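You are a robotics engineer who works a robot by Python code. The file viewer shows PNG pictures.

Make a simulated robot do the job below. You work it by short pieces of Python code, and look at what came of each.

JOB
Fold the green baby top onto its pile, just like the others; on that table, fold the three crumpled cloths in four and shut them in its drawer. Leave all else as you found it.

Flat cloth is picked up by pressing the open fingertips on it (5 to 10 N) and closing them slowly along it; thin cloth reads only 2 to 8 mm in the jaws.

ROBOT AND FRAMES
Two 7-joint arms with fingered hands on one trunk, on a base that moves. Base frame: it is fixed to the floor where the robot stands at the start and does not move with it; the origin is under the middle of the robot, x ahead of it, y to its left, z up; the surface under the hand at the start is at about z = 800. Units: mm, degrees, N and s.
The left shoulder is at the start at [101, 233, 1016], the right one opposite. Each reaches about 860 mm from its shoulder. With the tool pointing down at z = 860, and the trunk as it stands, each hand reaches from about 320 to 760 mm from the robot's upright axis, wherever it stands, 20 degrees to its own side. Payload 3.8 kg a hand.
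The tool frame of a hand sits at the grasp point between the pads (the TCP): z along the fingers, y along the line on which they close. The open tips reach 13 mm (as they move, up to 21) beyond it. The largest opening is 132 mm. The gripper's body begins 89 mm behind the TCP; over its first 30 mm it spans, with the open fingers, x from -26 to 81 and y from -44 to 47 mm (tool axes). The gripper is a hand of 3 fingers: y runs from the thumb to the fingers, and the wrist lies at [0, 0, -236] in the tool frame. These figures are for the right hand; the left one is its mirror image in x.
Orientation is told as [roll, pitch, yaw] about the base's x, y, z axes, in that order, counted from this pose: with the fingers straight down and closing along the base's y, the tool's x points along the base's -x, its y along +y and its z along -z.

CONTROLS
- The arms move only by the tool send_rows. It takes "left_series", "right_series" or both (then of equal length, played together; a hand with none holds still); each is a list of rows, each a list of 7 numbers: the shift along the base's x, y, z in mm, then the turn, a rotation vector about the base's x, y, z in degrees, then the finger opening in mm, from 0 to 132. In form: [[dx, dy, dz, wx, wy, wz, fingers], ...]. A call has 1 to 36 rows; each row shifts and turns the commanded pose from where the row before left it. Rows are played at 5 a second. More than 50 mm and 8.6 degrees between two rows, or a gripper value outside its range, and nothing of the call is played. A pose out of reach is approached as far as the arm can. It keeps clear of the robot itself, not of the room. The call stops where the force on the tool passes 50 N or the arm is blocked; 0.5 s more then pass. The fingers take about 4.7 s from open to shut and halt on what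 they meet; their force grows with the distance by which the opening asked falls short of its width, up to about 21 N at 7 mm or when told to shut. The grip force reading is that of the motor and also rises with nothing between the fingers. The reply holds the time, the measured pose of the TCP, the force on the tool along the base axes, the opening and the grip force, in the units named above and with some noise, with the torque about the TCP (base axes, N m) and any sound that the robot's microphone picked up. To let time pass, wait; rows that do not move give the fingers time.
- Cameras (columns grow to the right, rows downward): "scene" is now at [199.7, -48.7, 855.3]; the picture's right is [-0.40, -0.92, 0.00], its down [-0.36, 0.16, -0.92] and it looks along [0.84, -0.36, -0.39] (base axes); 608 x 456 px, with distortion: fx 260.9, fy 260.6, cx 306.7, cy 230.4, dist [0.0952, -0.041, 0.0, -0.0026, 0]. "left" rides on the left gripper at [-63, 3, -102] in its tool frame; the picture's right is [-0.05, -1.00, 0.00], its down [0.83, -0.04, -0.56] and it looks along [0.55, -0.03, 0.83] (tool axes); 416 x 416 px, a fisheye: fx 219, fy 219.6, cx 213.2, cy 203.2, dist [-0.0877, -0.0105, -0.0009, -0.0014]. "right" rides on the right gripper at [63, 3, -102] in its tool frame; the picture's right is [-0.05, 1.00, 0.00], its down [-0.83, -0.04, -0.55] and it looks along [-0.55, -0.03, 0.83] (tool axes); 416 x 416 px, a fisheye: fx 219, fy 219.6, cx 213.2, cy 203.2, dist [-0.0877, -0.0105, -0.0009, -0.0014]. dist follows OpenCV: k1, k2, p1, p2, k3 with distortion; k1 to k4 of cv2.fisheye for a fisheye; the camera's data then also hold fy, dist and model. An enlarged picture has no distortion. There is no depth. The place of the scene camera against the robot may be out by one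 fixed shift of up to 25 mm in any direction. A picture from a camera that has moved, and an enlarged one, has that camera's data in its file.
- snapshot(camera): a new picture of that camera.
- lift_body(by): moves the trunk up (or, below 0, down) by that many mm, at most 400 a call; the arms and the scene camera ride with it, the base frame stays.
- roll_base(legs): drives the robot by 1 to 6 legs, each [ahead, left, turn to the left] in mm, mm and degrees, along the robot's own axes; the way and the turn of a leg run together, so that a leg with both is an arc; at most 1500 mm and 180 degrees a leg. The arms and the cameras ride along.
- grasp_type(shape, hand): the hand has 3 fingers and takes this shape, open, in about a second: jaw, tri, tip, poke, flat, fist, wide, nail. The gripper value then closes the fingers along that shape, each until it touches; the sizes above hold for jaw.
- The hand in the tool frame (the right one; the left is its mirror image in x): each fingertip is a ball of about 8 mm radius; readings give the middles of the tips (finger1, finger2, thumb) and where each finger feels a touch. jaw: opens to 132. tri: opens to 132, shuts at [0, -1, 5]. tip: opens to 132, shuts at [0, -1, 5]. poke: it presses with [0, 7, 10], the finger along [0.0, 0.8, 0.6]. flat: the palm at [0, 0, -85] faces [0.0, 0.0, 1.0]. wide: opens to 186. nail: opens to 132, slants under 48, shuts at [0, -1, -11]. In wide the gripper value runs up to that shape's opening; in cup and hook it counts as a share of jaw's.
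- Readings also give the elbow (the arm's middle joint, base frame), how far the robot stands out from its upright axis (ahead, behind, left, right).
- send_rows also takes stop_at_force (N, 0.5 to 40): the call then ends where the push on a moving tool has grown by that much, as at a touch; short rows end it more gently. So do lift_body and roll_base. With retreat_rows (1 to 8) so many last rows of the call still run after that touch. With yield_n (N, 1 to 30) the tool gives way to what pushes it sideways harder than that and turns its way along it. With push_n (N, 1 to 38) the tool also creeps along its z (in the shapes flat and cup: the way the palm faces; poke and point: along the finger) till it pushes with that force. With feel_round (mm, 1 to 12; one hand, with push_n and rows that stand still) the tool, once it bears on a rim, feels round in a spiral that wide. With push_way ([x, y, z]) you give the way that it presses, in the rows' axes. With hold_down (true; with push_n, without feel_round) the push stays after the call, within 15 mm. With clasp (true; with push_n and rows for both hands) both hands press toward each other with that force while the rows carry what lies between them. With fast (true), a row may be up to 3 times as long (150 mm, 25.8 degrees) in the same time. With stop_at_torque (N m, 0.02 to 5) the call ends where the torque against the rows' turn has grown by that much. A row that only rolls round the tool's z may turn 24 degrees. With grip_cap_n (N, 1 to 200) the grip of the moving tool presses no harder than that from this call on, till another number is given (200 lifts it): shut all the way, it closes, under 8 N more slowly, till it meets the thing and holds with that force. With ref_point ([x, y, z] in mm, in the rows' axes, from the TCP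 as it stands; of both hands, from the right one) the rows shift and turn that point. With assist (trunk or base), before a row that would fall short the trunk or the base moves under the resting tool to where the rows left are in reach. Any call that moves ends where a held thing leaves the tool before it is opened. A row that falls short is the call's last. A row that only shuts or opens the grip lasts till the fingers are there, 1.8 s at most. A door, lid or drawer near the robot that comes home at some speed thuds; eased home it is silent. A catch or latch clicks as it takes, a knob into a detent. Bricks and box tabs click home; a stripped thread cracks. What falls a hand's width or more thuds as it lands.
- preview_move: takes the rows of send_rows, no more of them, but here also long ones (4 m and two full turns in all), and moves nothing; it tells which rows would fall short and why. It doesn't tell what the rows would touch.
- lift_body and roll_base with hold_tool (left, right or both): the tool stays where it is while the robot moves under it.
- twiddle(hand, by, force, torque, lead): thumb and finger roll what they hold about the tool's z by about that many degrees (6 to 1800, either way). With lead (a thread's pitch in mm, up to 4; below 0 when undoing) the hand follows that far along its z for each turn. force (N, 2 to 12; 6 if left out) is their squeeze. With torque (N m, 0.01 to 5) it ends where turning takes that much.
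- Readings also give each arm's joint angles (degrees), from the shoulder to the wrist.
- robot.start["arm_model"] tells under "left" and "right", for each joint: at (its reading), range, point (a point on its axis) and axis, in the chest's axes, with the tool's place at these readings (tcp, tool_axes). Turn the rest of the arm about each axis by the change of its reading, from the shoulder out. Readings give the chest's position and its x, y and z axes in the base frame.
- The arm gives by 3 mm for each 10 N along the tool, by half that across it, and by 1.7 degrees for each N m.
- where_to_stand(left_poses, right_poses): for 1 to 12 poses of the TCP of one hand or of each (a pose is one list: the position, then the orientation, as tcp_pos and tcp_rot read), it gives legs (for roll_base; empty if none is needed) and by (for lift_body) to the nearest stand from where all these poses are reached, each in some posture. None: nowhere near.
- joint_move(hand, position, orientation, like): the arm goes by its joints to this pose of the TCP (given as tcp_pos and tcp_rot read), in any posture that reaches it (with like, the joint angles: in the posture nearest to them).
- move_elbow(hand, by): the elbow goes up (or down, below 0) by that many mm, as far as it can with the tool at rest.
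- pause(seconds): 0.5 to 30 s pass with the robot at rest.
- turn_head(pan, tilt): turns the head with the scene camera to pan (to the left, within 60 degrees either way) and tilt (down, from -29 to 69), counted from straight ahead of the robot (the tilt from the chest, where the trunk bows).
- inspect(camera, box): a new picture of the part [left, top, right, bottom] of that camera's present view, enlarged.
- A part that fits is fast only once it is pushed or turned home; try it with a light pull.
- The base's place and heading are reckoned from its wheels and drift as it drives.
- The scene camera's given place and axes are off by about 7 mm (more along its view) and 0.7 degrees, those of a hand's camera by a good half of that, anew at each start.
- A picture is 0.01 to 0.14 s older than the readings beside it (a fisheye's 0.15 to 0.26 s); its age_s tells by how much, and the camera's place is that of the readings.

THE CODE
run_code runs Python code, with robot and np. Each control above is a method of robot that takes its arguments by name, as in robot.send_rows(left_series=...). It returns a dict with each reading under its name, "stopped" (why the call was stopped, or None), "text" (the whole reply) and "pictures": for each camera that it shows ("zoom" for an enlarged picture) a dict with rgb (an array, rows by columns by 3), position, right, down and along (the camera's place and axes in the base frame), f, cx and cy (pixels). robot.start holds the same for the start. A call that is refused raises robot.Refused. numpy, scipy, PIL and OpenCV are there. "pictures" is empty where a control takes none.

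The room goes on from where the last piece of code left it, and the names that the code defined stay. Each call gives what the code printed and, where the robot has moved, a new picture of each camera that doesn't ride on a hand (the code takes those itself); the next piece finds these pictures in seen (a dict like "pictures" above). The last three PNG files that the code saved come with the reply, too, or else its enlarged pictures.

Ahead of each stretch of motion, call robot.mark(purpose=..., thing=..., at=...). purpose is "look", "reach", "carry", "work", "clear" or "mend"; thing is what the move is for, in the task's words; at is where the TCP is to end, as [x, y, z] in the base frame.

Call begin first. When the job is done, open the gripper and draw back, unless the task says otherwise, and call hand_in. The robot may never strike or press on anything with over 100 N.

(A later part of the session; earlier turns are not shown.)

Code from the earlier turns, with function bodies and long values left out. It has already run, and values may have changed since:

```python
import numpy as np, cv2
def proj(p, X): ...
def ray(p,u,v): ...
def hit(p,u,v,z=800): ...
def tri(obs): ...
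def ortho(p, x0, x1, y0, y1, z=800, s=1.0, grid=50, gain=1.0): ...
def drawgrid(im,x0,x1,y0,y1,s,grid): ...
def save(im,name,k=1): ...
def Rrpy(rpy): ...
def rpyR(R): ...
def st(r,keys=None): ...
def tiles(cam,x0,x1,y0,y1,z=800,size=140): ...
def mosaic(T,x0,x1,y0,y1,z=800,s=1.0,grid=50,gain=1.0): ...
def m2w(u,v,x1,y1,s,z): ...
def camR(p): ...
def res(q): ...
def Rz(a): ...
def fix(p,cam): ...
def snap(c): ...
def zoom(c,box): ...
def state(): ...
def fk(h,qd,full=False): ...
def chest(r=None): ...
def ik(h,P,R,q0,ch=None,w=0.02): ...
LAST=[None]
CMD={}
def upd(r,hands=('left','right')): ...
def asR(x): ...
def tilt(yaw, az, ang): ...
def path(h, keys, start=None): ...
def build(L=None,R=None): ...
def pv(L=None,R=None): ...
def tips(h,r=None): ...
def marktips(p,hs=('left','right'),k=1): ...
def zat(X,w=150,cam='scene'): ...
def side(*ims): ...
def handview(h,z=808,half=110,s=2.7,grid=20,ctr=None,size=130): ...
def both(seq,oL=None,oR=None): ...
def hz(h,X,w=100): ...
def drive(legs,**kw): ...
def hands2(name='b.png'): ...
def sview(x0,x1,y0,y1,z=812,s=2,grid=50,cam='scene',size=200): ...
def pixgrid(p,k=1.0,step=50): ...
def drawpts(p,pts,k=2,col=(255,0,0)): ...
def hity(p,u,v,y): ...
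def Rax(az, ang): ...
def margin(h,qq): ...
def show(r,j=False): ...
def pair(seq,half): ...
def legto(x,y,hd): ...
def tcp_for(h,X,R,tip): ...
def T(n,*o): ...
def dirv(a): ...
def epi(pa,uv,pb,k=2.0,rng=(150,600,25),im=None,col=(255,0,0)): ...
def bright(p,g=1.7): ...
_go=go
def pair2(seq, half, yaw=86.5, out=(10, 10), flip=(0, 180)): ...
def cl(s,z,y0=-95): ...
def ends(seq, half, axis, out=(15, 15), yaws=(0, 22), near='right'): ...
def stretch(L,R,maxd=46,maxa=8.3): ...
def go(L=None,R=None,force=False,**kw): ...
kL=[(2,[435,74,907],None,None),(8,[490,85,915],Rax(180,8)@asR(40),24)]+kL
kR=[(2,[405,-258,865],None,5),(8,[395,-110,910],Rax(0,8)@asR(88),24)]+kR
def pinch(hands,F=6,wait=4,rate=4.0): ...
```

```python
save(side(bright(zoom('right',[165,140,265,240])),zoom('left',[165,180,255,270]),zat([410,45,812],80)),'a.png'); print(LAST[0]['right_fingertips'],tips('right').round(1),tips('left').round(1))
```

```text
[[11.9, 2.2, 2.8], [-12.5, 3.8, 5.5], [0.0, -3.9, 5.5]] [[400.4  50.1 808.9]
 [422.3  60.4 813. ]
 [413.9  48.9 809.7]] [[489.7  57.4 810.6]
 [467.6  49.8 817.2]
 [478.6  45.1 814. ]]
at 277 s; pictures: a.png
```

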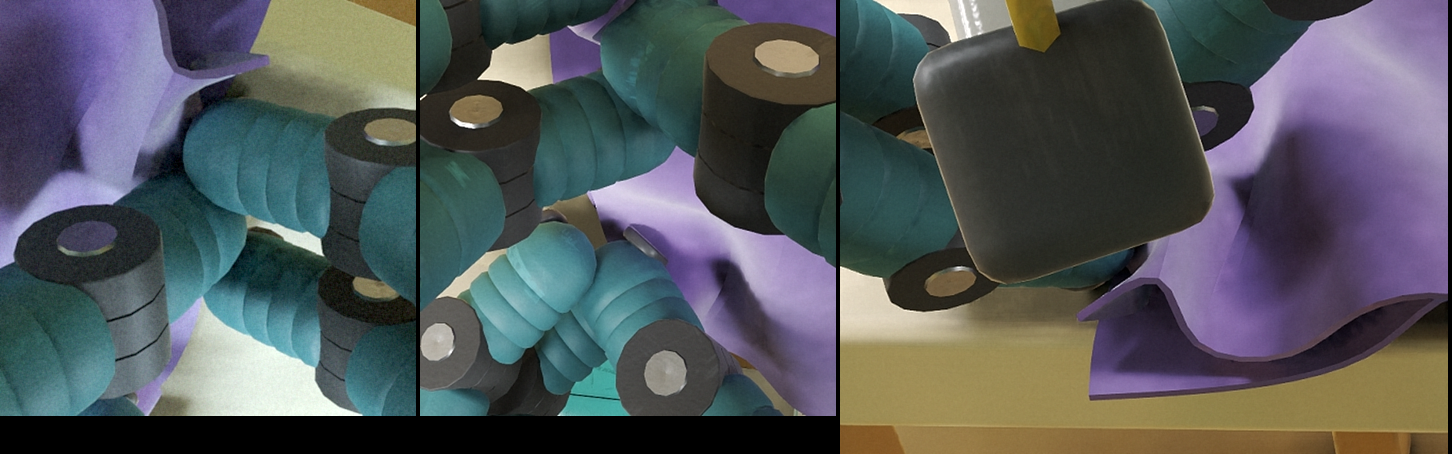

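```python
def tipz(R,o,h='right'):
    s=1 if h=='right' else -1
    t=np.array([[12*s,o/2+8,5],[-12*s,o/2+8,5],[0,-o/2-9,4]]); return (t@R.T).round(1)
for lean in (5,9,12): print(lean,tipz(Rax(90,lean)@Rax(0,10)@asR(20),28)[:,2],tipz(Rax(90,lean)@Rax(0,10)@asR(20),8)[:,2])
Rr=Rax(90,9)@Rax(0,10)@asR(20)
robot.mark(purpose='mend',thing='purple cloth (right pinch missed)',at=[410,36,815])
r=go(None,[(2,[411,52,832],None,8),(4,[409,38,838],Rr,28),(3,[409,37,822],None,28)])
save(side(handview('right',808,60,4,size=150,ctr=[410,35]),zat([410,45,812],100)),'b.png'); print(tips('right').round(1))
```

```text
5 [-6.7 -2.1 -4.4] [-6.9 -2.3 -4.2]
9 [-5.5 -0.3 -5.9] [-6.4 -1.2 -5. ]
12 [-4.6  1.  -7. ] [-5.9 -0.4 -5.6]
L pos [478.9, 48.6, 815.2] rot [5.0, 15.0, 1.0] F [-1.6, 1.5, 7.1] open 4.8 grip 20.8 
R pos [409.9, 36.6, 817.9] rot [5.0, -12.0, 18.0] F [0.4, 0.4, 0.3] open 27.7 grip 0.1 
   ['left_touch: [[-15.5, 5.4, 12.5], -, -]']
[[392.8  54.  813. ]
 [414.5  61.4 816.8]
 [418.8  15.6 811.2]]
at 280 s; pictures: scene, b.png
```

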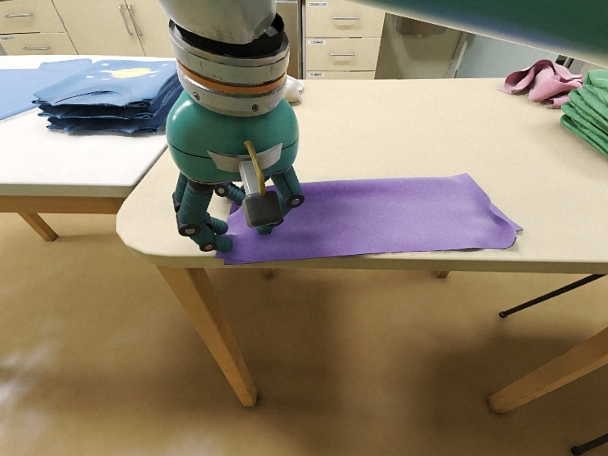

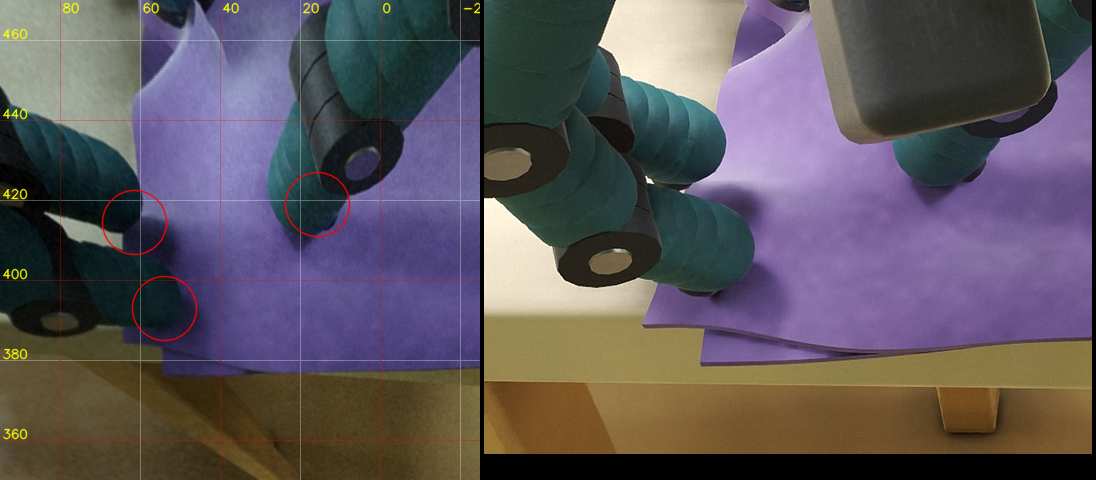

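```python
r=pinch(['right'],F=7,wait=3); hands2()
```

```text
L pos [478.8, 48.6, 815.2] rot [5.0, 15.0, 1.0] F [-0.5, 1.3, 6.5] open 4.8 grip 21.3 
R pos [409.3, 37.1, 813.0] rot [5.0, -13.0, 18.0] F [-1.1, 0.6, 7.7] open 1.7 grip 20.6 
   ['left_touch: [[-15.9, 5.2, 11.5], -, -]']
at 284 s; pictures: scene, b.png
```

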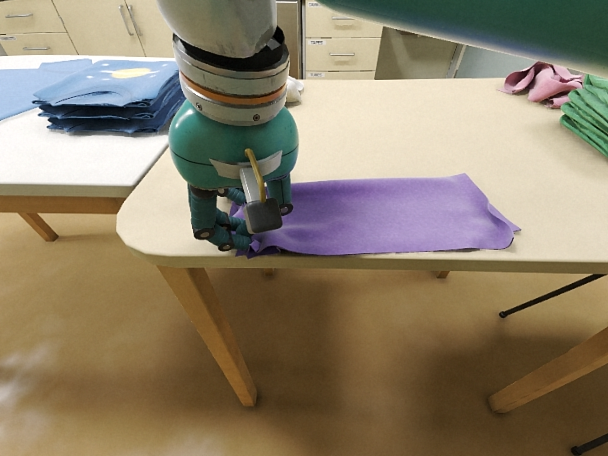

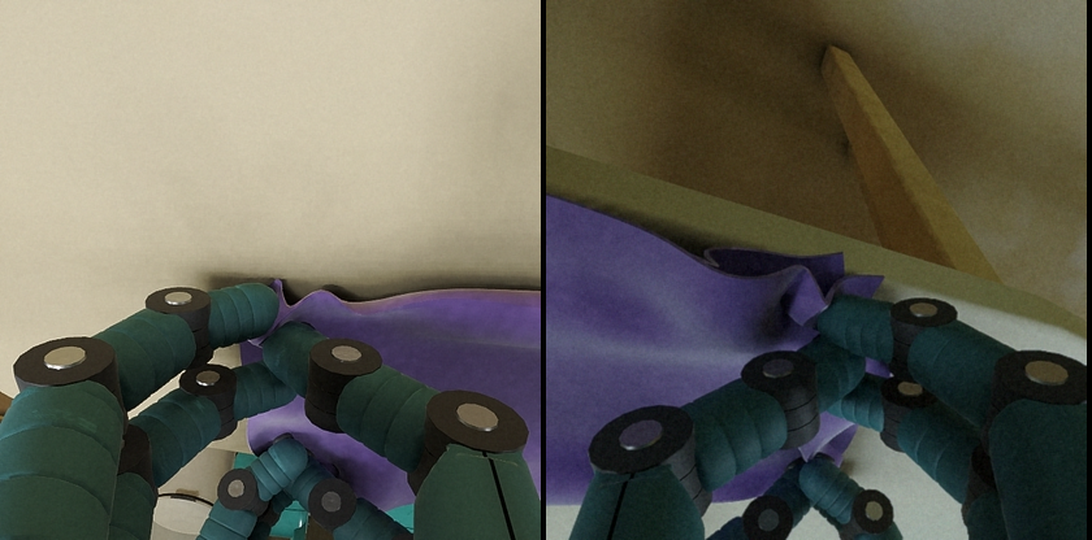

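```python
robot.mark(purpose='work',thing='purple cloth (second fold)',at=[490,-255,828])
pL=CMD['left'][0].copy(); pR=CMD['right'][0].copy()
r=go([(3,pL+[0,-3,25],None,0),(4,pL+[2,-32,72],Rax(90,6)@Rax(180,15)@asR(0),0)],[(3,pR+[0,-3,27],None,0),(4,pR+[2,-32,74],Rax(90,8)@Rax(0,12)@asR(18),0)])
hands2(); save(zat([430,0,850],230),'a.png')
```

```text
L pos [480.8, 16.7, 884.8] rot [6.0, 15.0, 2.0] F [-0.9, 0.3, 0.1] open 2.7 grip 10.3 
R pos [411.8, 3.9, 884.4] rot [4.0, -14.0, 17.0] F [0.4, 0.2, 0.4] open 0.0 grip 21.2
at 286 s; pictures: scene, b.png, a.png
```

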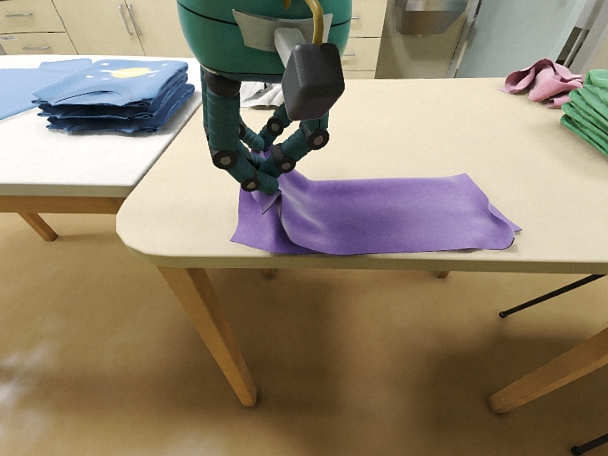

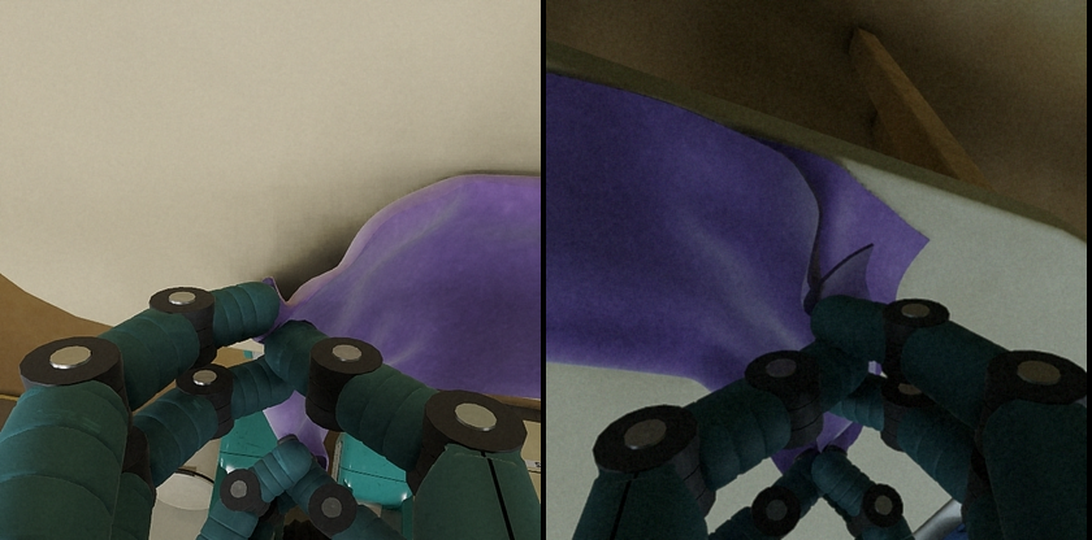

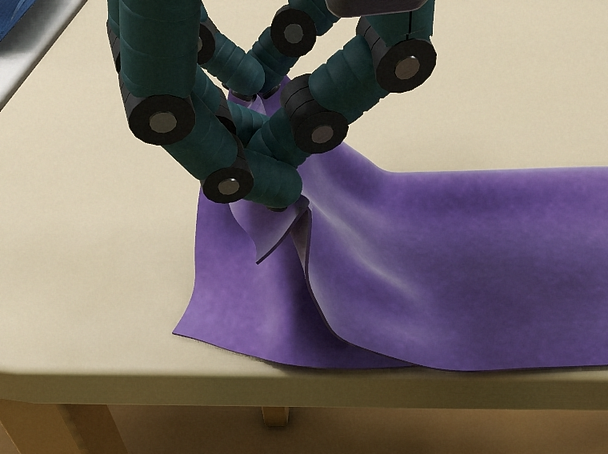

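```python
robot.mark(purpose='mend',thing='purple cloth (lower layer not caught)',at=[420,36,815])
Rr=Rax(90,2)@Rax(0,4)@asR(20); Rl=Rax(90,4)@Rax(180,20)@asR(0)
r=go([(6,[492,52,826],Rl,0),(5,None,None,0),(3,None,None,0)],[(6,[421,42,822],Rr,0),(5,[421,40,828],None,26),(3,[420,36,836],None,44)],j=True)
save(side(handview('right',806,70,4,size=150,ctr=[430,30]),zat([420,35,812],130)),'b.png'); print(tips('right').round(1))
```

```text
L pos [491.8, 51.7, 825.8] rot [4.0, 20.0, 2.0] F [-0.9, 0.5, 0.0] open 2.7 grip 9.5 q [82, 26, -80, 52, -82, 92, -45]
R pos [420.4, 36.7, 835.9] rot [1.0, -5.0, 20.0] F [0.7, 0.1, 0.3] open 43.3 grip 0.0 q [69, 10, -60, 82, -125, 95, 143]
[[399.4  60.7 830.3]
 [421.7  69.3 832.5]
 [430.5   7.3 831.4]]
at 290 s; pictures: scene, b.png
```

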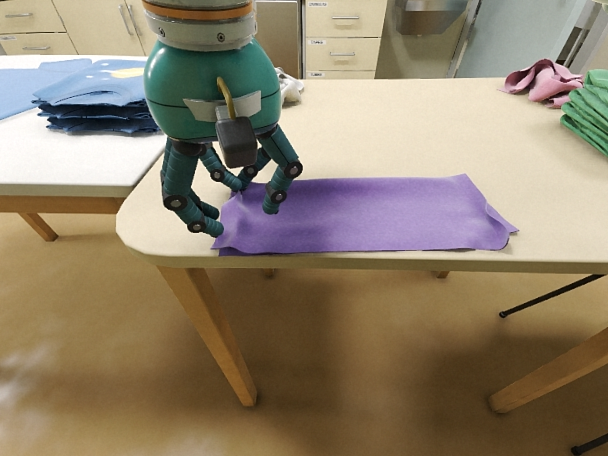

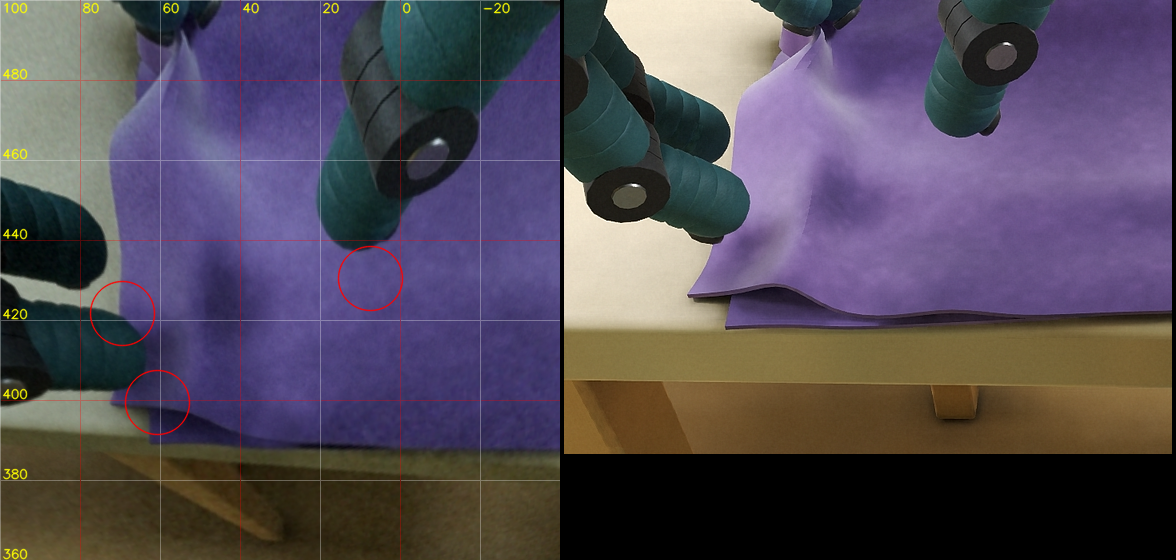

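```python
go(None,[(4,[424,28,822],None,40)],quiet=True)
r=pinch(['right'],F=8,wait=3); hands2()
pL=CMD['left'][0].copy(); pR=CMD['right'][0].copy()
robot.mark(purpose='work',thing='purple cloth (second fold)',at=[490,-255,828])
r=go([(3,[492,46,845],None,0),(3,[492,24,880],Rax(90,6)@Rax(180,17)@asR(0),0)],[(3,[423,24,840],None,0),(3,[423,2,872],Rax(90,6)@Rax(0,10)@asR(16),0)])
save(side(zat([430,10,845],220),bright(zoom('right',[110,70,310,270]))),'a.png')
```

```text
L pos [491.4, 51.7, 825.9] rot [4.0, 20.0, 2.0] F [-1.0, 0.4, 0.0] open 2.7 grip 9.7 
R pos [423.7, 27.7, 812.2] rot [1.0, -5.0, 20.0] F [0.3, -1.0, 9.0] open 7.4 grip 21.0 
L pos [491.5, 23.5, 880.6] rot [6.0, 17.0, 2.0] F [-1.2, 0.4, -0.4] open 2.7 grip 9.5 
R pos [422.4, 1.0, 868.9] rot [3.0, -11.0, 15.0] F [0.9, 0.3, 0.1] open 6.8 grip 21.3
at 298 s; pictures: scene, b.png, a.png
```

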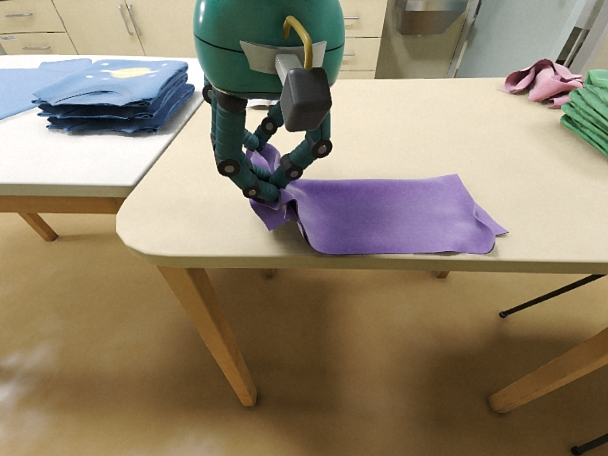

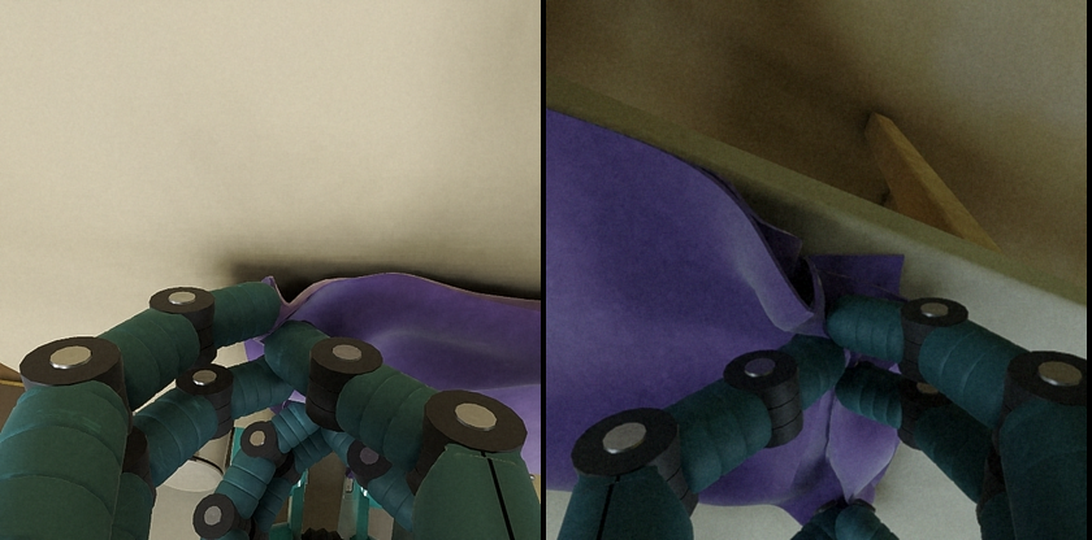

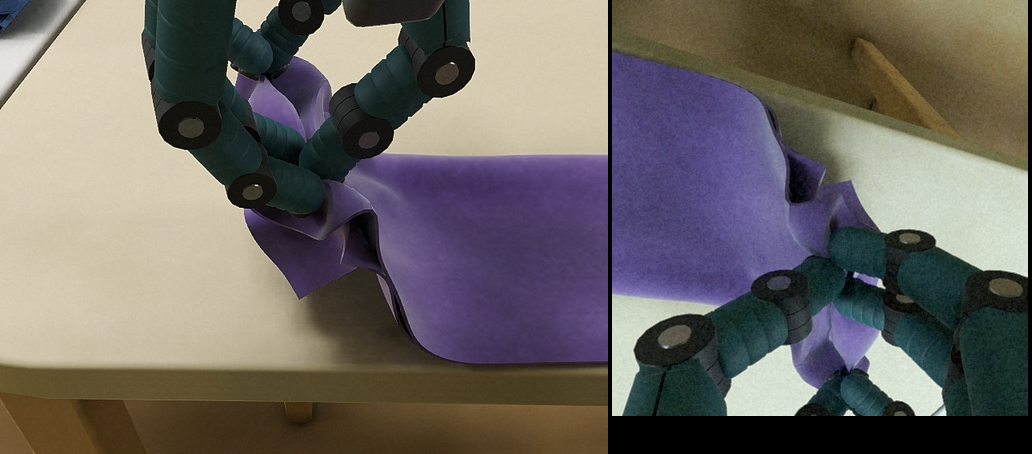

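```python
r=drive([[18,-185,0]])
save(side(sview(360,560,-300,-40,805,2.4,20),handview('left',805,110,2.2,ctr=[460,-180])),'a.png')
save(side(handview('right',805,110,2.6,ctr=[450,-190]),zat([440,-170,835],260)),'b.png')
```

```text
L pos [500.3, -164.3, 880.0] rot [6.0, 17.0, 2.0] F [-1.3, 0.1, -0.3] open 2.7 grip 9.5 
R pos [430.9, -186.1, 868.5] rot [3.0, -11.0, 15.0] F [0.8, 0.2, 0.2] open 6.8 grip 20.4 
base [5.8, -213.9, -3.5] [620.0, 280.0, 330.0, 320.0]
at 301 s; pictures: scene, a.png, b.png
```

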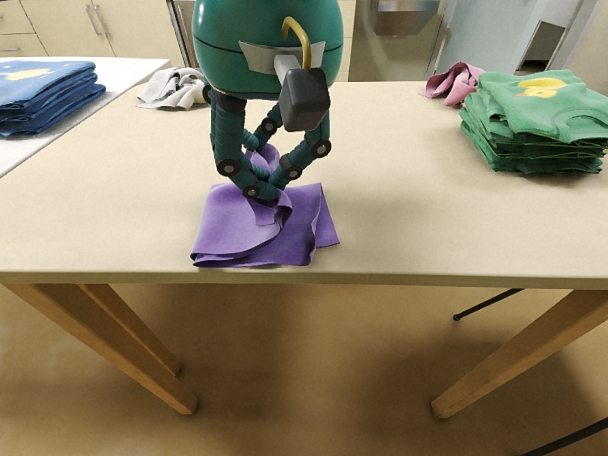

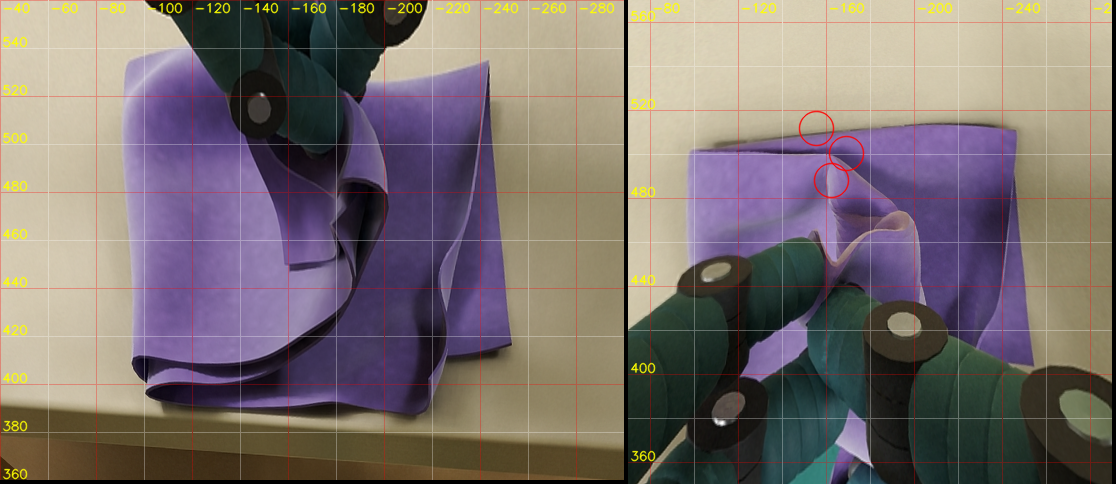

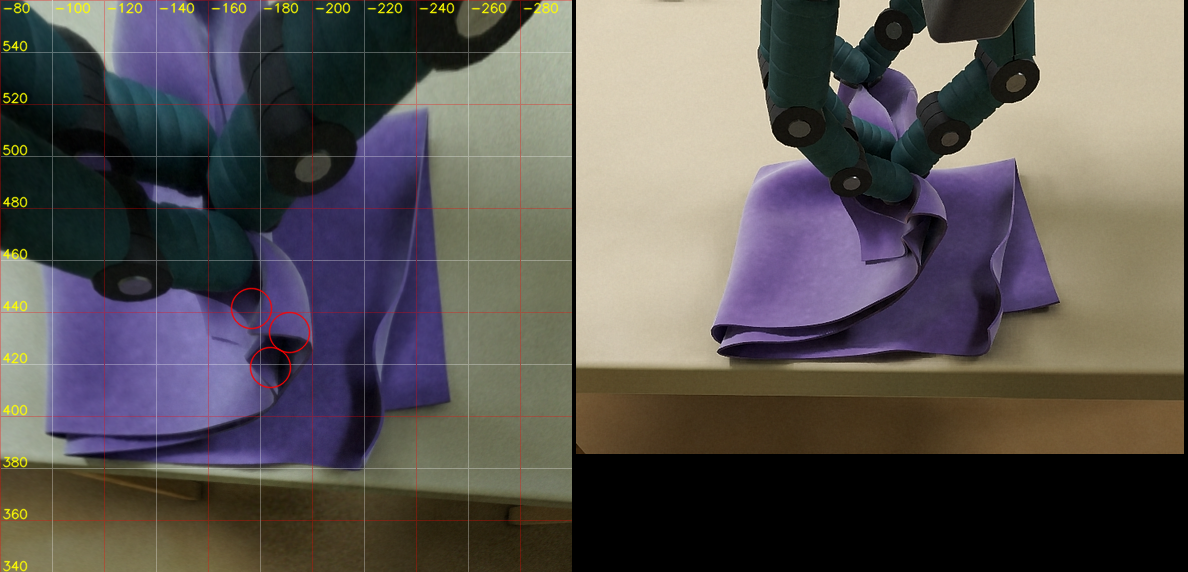

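```python
kL=[(4,[499,-200,862],Rax(90,16)@Rax(180,15)@asR(0),0),(4,[497,-228,830],Rax(90,26)@Rax(180,14)@asR(0),0)]
kR=[(4,[428,-204,856],Rax(90,28)@Rax(0,11)@asR(8),0),(4,[424,-216,834],Rax(90,48)@Rax(0,10)@asR(2),0)]
r=go(kL,kR,j=True)
save(side(zat([440,-190,820],220),bright(zoom('right',[110,70,310,270]))),'a.png')
```

```text
NOT MOVED: left hand would fall short: row 7, 8 (row 7: the arm is stretched; short by 5.0 mm and 1.0 degrees; the last pose is in reach with the trunk moved by -100.0 mm; with assist the robot looks for a place from which the rows are in reach)
Traceback (most recent call last):
  File "code96", line 4, in <module>
    r=go(kL,kR,j=True)
  File "code87", line 23, in go
    if 'fall short' in t: print('NOT MOVED:',t.split('\nleft fingertips')[0].split('\nright fingertips')[0]); raise RuntimeError('short')
                                                                                                              ^^^^^^^^^^^^^^^^^^^^^^^^^^^
RuntimeError: short
at 301 s; pictures: scene
```

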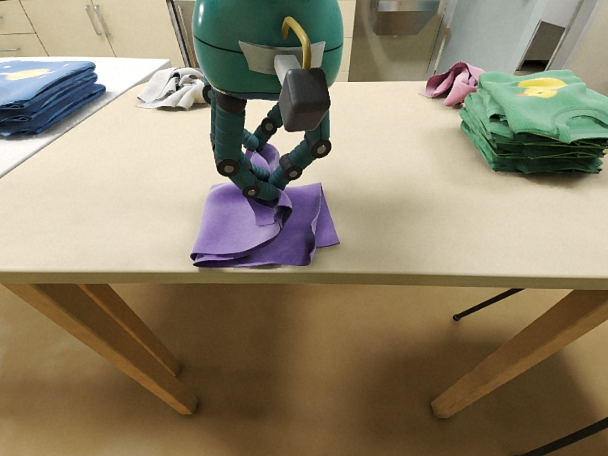

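```python
kL=[(4,[499,-200,862],Rax(90,12)@Rax(180,13)@asR(0),0),(4,[496,-228,829],Rax(90,18)@Rax(180,10)@asR(0),0)]
kR=[(4,[428,-204,856],Rax(90,28)@Rax(0,12)@asR(8),0),(4,[424,-216,834],Rax(90,48)@Rax(0,11)@asR(2),0)]
r=go(kL,kR,j=True)
save(side(zat([440,-190,820],220),bright(zoom('right',[110,70,310,270]))),'a.png')
```

```text
L pos [495.5, -228.9, 829.0] rot [18.0, 10.0, 3.0] F [-1.8, 0.7, 0.8] open 2.7 grip 9.7 q [90, 6, -87, 38, -89, 94, -34]
R pos [423.3, -216.7, 833.9] rot [48.0, -9.0, -7.0] F [1.2, -0.3, -0.3] open 6.7 grip 20.6 q [35, 31, -38, 105, -115, 60, 138]
at 304 s; pictures: scene, a.png
```

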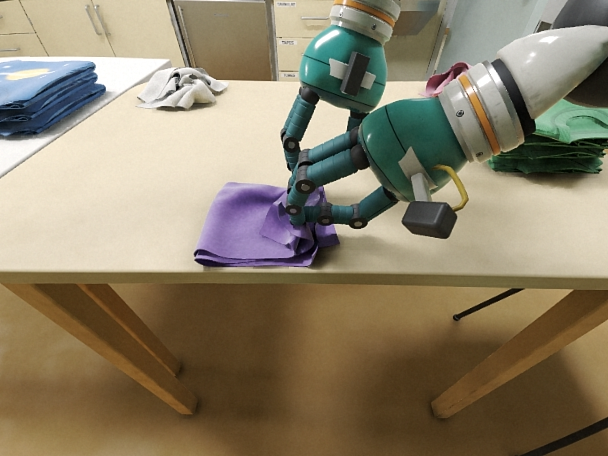

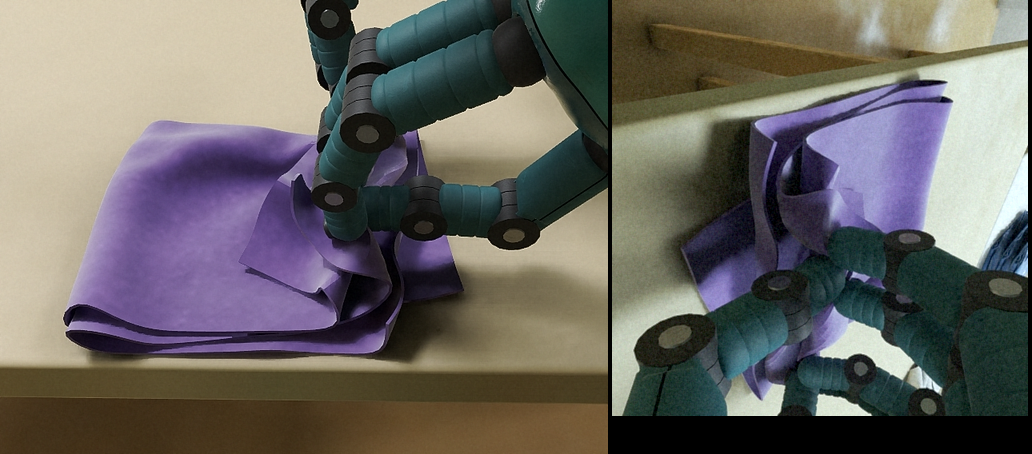

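```python
robot.mark(purpose='clear',thing='purple cloth (second fold)',at=[520,-170,930])
pL=CMD['left'][0].copy(); pR=CMD['right'][0].copy()
kL=[(4,pL+[0,-2,2],None,16),(3,pL+[0,-4,30],Rax(90,10)@Rax(180,10)@asR(0),20),(7,[530,-110,950],Rax(-120,15)@asR(30),26)]
kR=[(4,pR+[0,-2,8],None,20),(3,pR+[0,-22,30],None,26),(7,[420,-260,910],Rax(90,15)@asR(30),26)]
r=go(kL,kR)
save(side(zat([440,-190,815],200),handview('right',808,90,2.6,size=150,ctr=[445,-190])),'a.png')
```

```text
L pos [530.6, -108.3, 950.2] rot [-7.0, 13.0, 29.0] F [-0.7, 0.4, -0.7] open 25.3 grip 0.0 
R pos [419.9, -259.6, 910.5] rot [13.0, -7.0, 29.0] F [0.0, 0.1, 0.2] open 25.6 grip 0.0
at 308 s; pictures: scene, a.png
```

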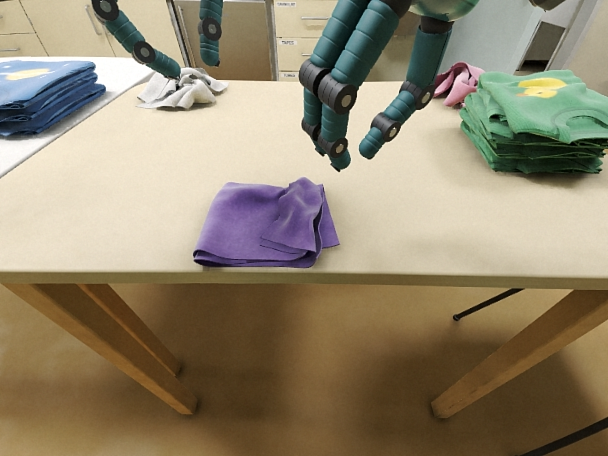

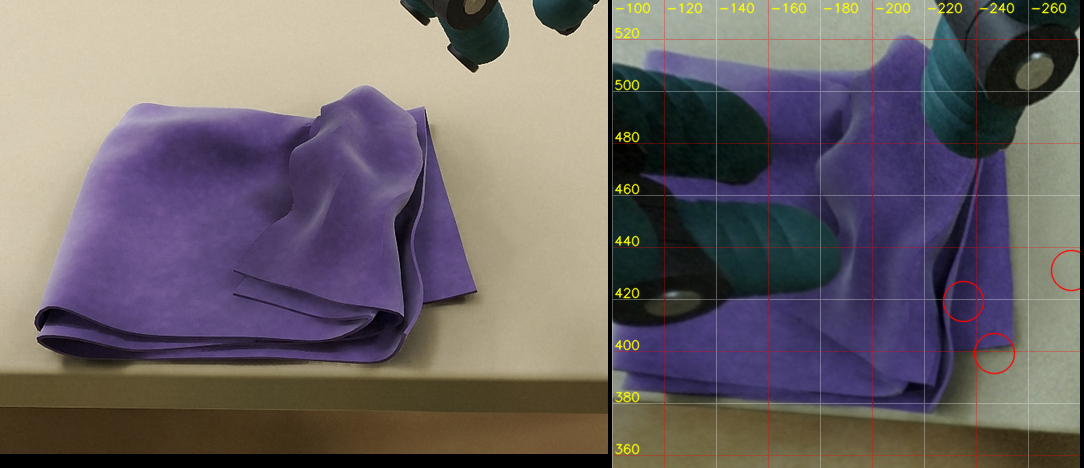

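```python
zs=zat([440,-190,815],130); zl=hz('left',[440,-190,815],70); zr=hz('right',[440,-190,815],130)
save(pixgrid(zs,1.4),'a.png'); save(side(pixgrid(zl,1.4),pixgrid(bright(zr),1.4)),'b.png')
```

```text
at 308 s; pictures: a.png, b.png
```

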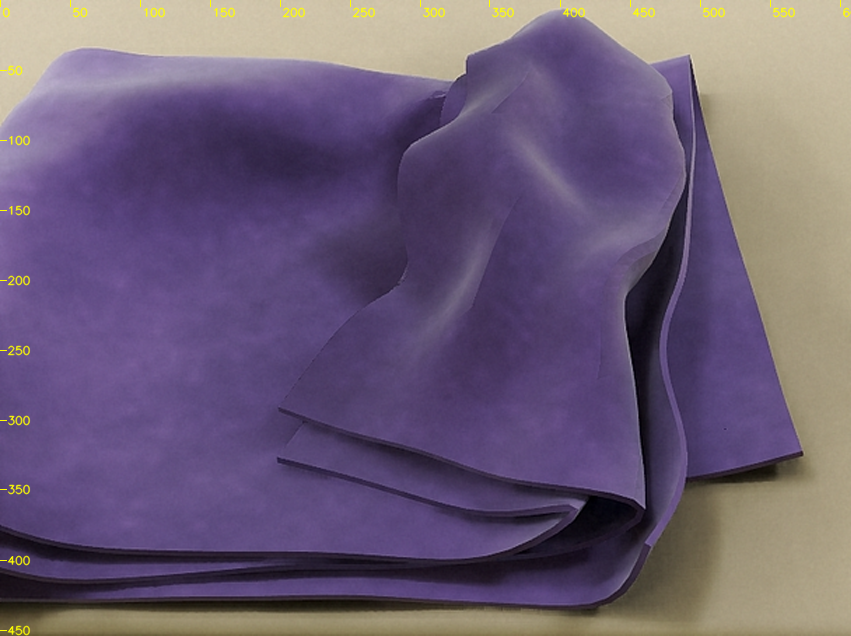

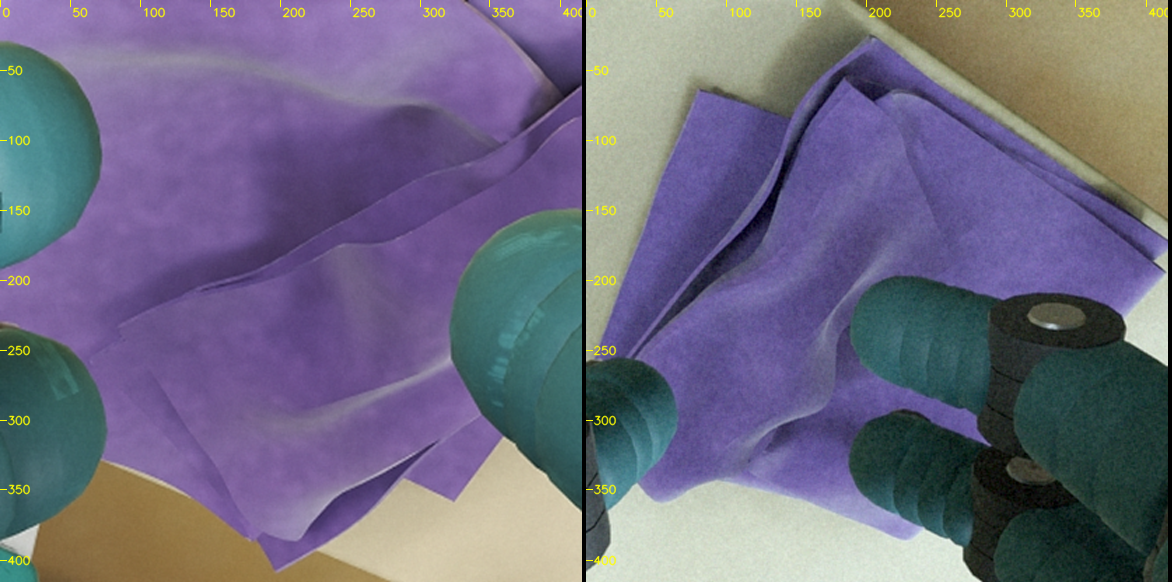

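```python
T('upper corner',(zs,199,292),(zl,85,232)); T('lower corner',(zs,198,328),(zl,63,257)); T('bottom corner',(zs,573,324),(zl,325,357),(zr,81,65)); T('2nd corner',(zs,462,390),(zl,197,407),(zr,204,26)); T('z fold',(zs,458,364),(zr,186,56))
T('edge bump',(zs,288,200),(zl,243,174))
save(handview('left',816,80,4,size=100,ctr=[445,-185]),'a.png')
```

```text
upper corner [ 420.3 -166.3  814.7] [0.3, 0.3]
lower corner [ 409.9 -166.5  813.8] [0.5, 0.5]
bottom corner [ 405.5 -252.6  810.3] [3.4, 1.0, 3.6]
2nd corner [ 379.4 -225.2  819.5] [4.2, 1.4, 4.5]
z fold [ 387.1 -225.9  820.9] [3.6, 3.6]
edge bump [ 452.8 -187.9  814.1] [1.8, 1.8]
at 308 s; pictures: a.png
```

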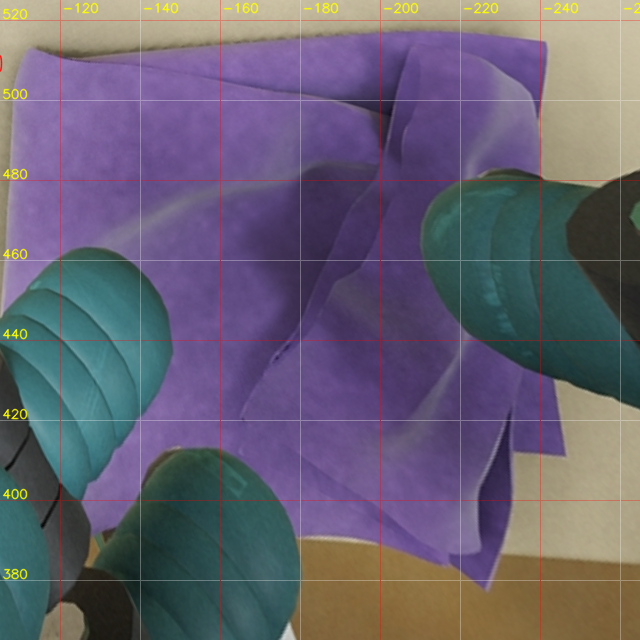

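```python
robot.mark(purpose='mend',thing='purple cloth (end folded back)',at=[436,-185,823])
r=go([(14,[520,-20,980],Rax(-110,20)@asR(60),26)],[(11,[436,-190,865],155,26),(3,[436,-185,838],157,26)])
save(side(handview('right',814,60,4.5,size=150,ctr=[440,-185],grid=10),zat([440,-185,820],130)),'a.png')
```

```text
L pos [520.0, -20.5, 980.0] rot [-4.0, 20.0, 60.0] F [-0.7, 0.3, -0.3] open 25.3 grip 0.0 
R pos [436.5, -184.7, 837.7] rot [0.0, 0.0, 157.0] F [0.3, -0.1, 0.1] open 25.6 grip 0.2
at 312 s; pictures: scene, a.png
```

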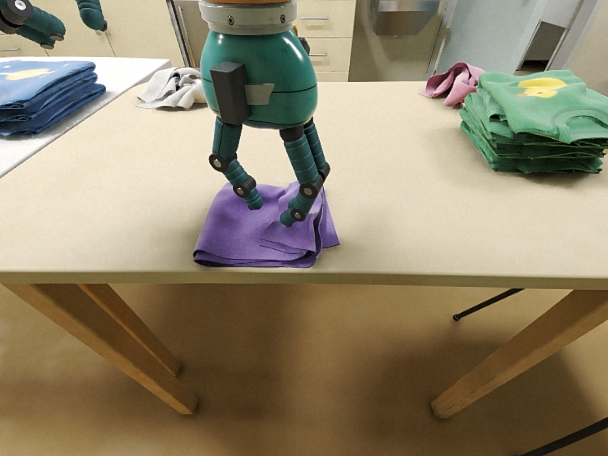

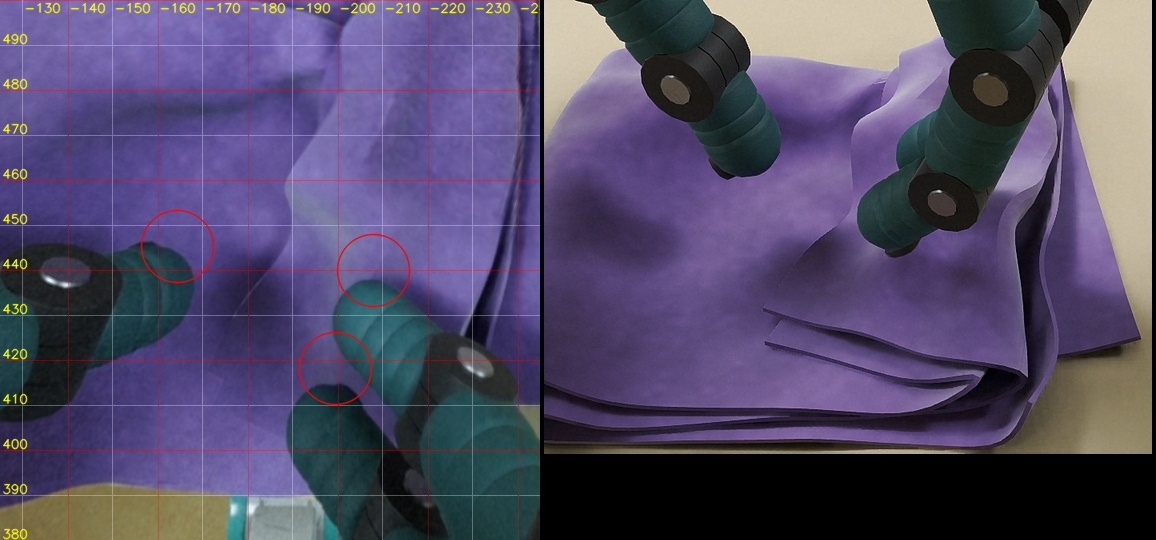

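```python
r=go(None,[(2,[433,-192,830],None,26),(6,[433,-192,820],None,26)],stop_at_force=2.0)
za=zat([435,-190,815],90)
r=go(None,[(7,None,None,0),(2,None,None,0)])
save(side(za,zat([435,-190,815],90)),'a.png'); save(bright(zoom('right',[140,110,280,250])),'b.png',1.3)
```

```text
L pos [519.9, -20.5, 979.9] rot [-4.0, 20.0, 60.0] F [-0.8, 0.2, -0.2] open 25.3 grip 0.0 
R pos [432.4, -192.3, 820.8] rot [0.0, 0.0, 157.0] F [0.9, 0.1, 2.0] open 26.0 grip 0.1 
L pos [519.9, -20.6, 980.0] rot [-4.0, 20.0, 60.0] F [-0.8, 0.3, -0.4] open 25.3 grip 0.0 
R pos [432.3, -192.3, 820.8] rot [0.0, 0.0, 157.0] F [0.0, 0.1, 1.7] open 1.5 grip 21.5
at 316 s; pictures: scene, a.png, b.png
```

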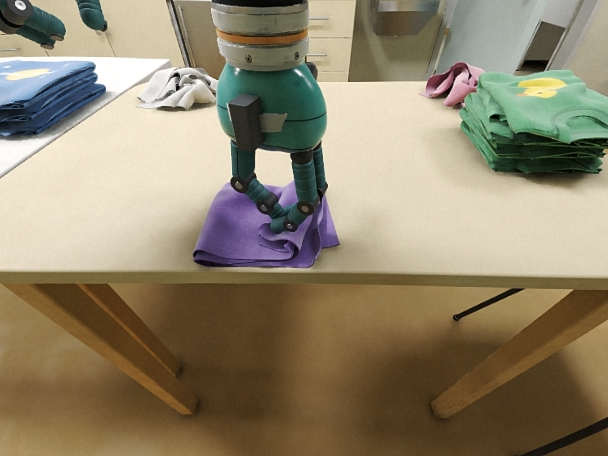

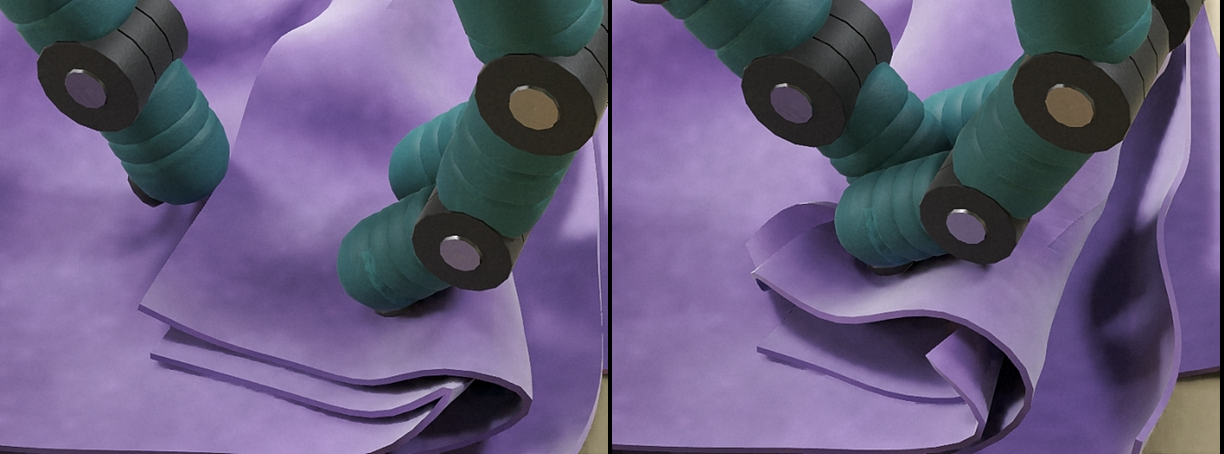

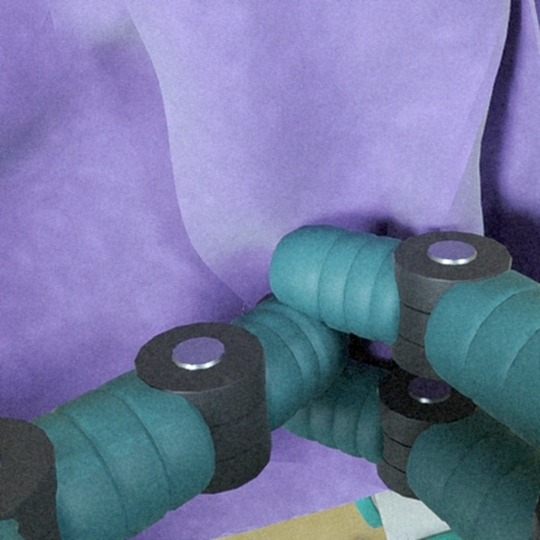

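```python
p=CMD['right'][0].copy()
Rs=Rax(-113,35)@asR(-23)
kR=[(3,p+[0,0,10],None,8),(3,p+[0,-10,45],None,18),(9,[440,-320,915],Rax(90,20)@asR(100),26)]
kL=[(3,[520,-25,975],Rax(-110,22)@asR(45),26),(3,[510,-45,950],Rax(-110,26)@asR(25),26),(9,[462,-160,862],Rs,26)]
r=go(kL,kR,j=True); print(tips('left').round(1))
zs=zat([440,-190,815],130); zl=hz('left',[445,-190,815],150); zr=hz('right',[440,-190,815],110)
save(pixgrid(zs,1.4),'a.png'); save(side(pixgrid(zl,1.4),pixgrid(bright(zr),1.4)),'b.png')
save(handview('left',814,70,4.5,size=130,ctr=[445,-185],grid=10),'c.png')
```

```text
L pos [461.6, -160.3, 862.7] rot [-35.0, 0.0, -23.0] F [-0.8, 0.2, -0.6] open 25.3 grip 0.1 q [64, 48, -60, 86, -75, 71, -69]
R pos [439.6, -320.0, 914.2] rot [-4.0, -20.0, 101.0] F [0.3, 0.2, 0.2] open 26.0 grip 0.0 q [64, 47, -50, 103, -96, 83, 49]
[[ 478.9 -152.4  846.1]
 [ 456.2 -142.2  846.6]
 [ 453.8 -178.9  872.6]]
at 320 s; pictures: scene, a.png, b.png, c.png
```

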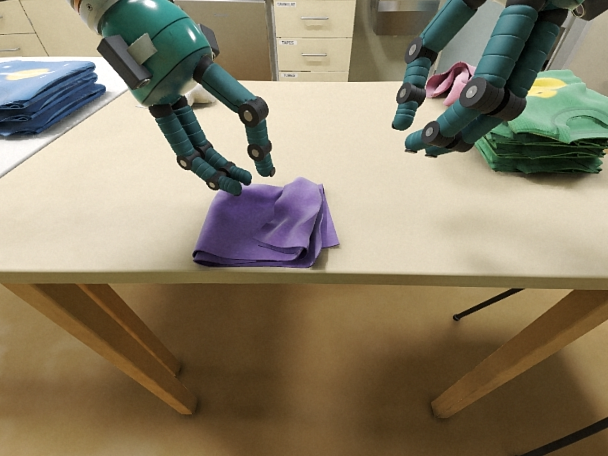

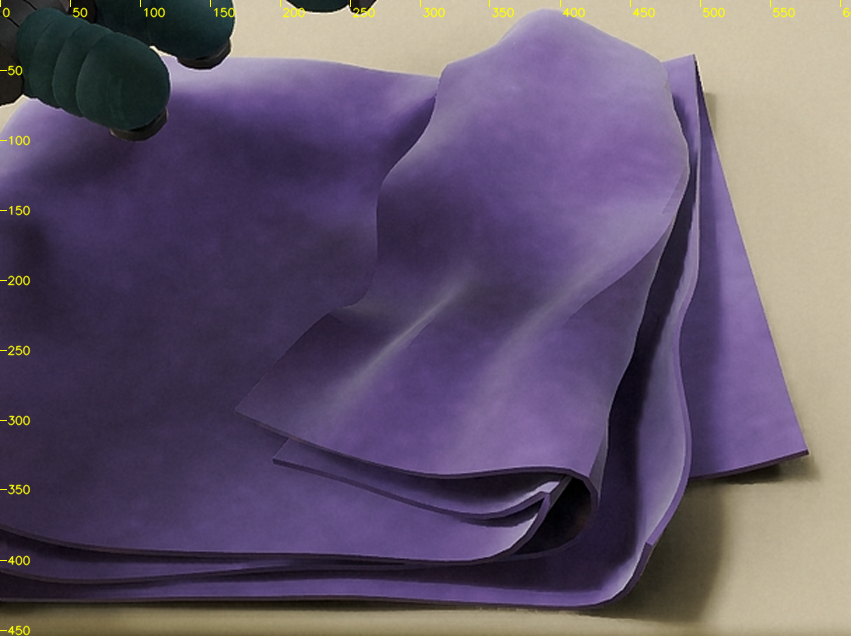

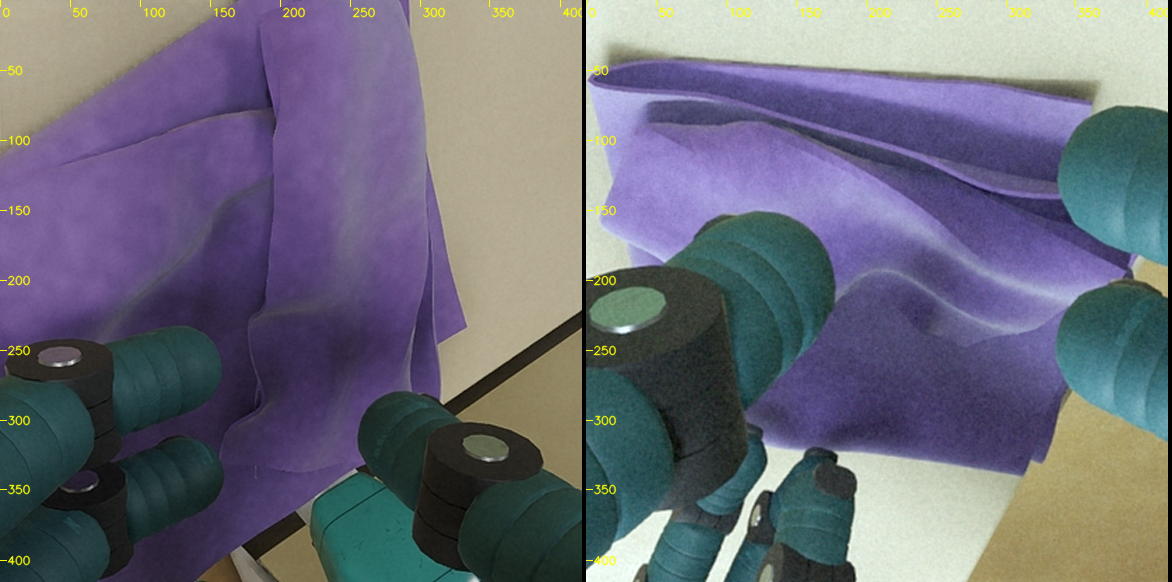

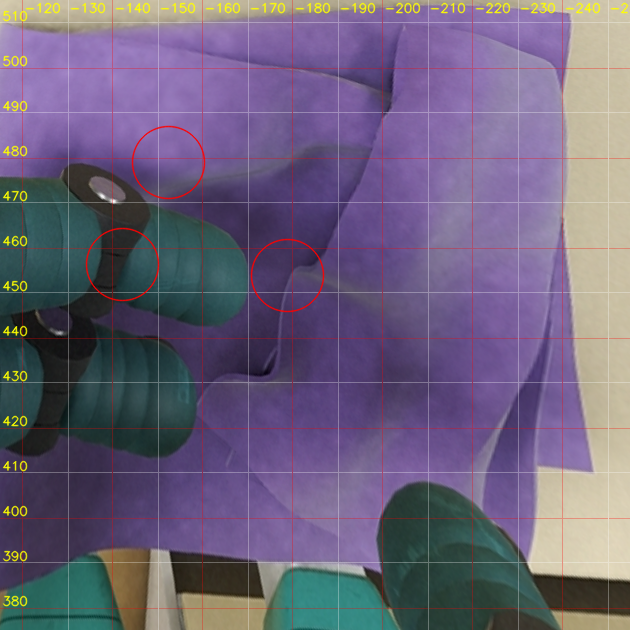

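```python
robot.mark(purpose='reach',thing='folded purple cloth (its fold)',at=[448,-112,816])
Rg=Rax(-90,8)@asR(177)
kL=[(4,[475,-110,915],None,26),(9,[470,130,990],Rax(-90,20)@asR(50),26)]
kR=[(4,[442,-270,915],Rax(90,12)@asR(125),28),(9,[449,-114,848],Rg,28)]
r=go(kL,kR)
save(side(handview('right',810,80,3.6,size=150,ctr=[448,-135],grid=20),zat([445,-130,820],160)),'a.png')
```

```text
L pos [469.9, 129.0, 990.1] rot [-14.0, 15.0, 48.0] F [-1.2, 0.5, -0.3] open 25.3 grip 0.0 
R pos [449.8, -113.6, 847.8] rot [8.0, 0.0, 177.0] F [0.1, -0.3, 0.4] open 27.6 grip 0.1
at 324 s; pictures: scene, a.png
```

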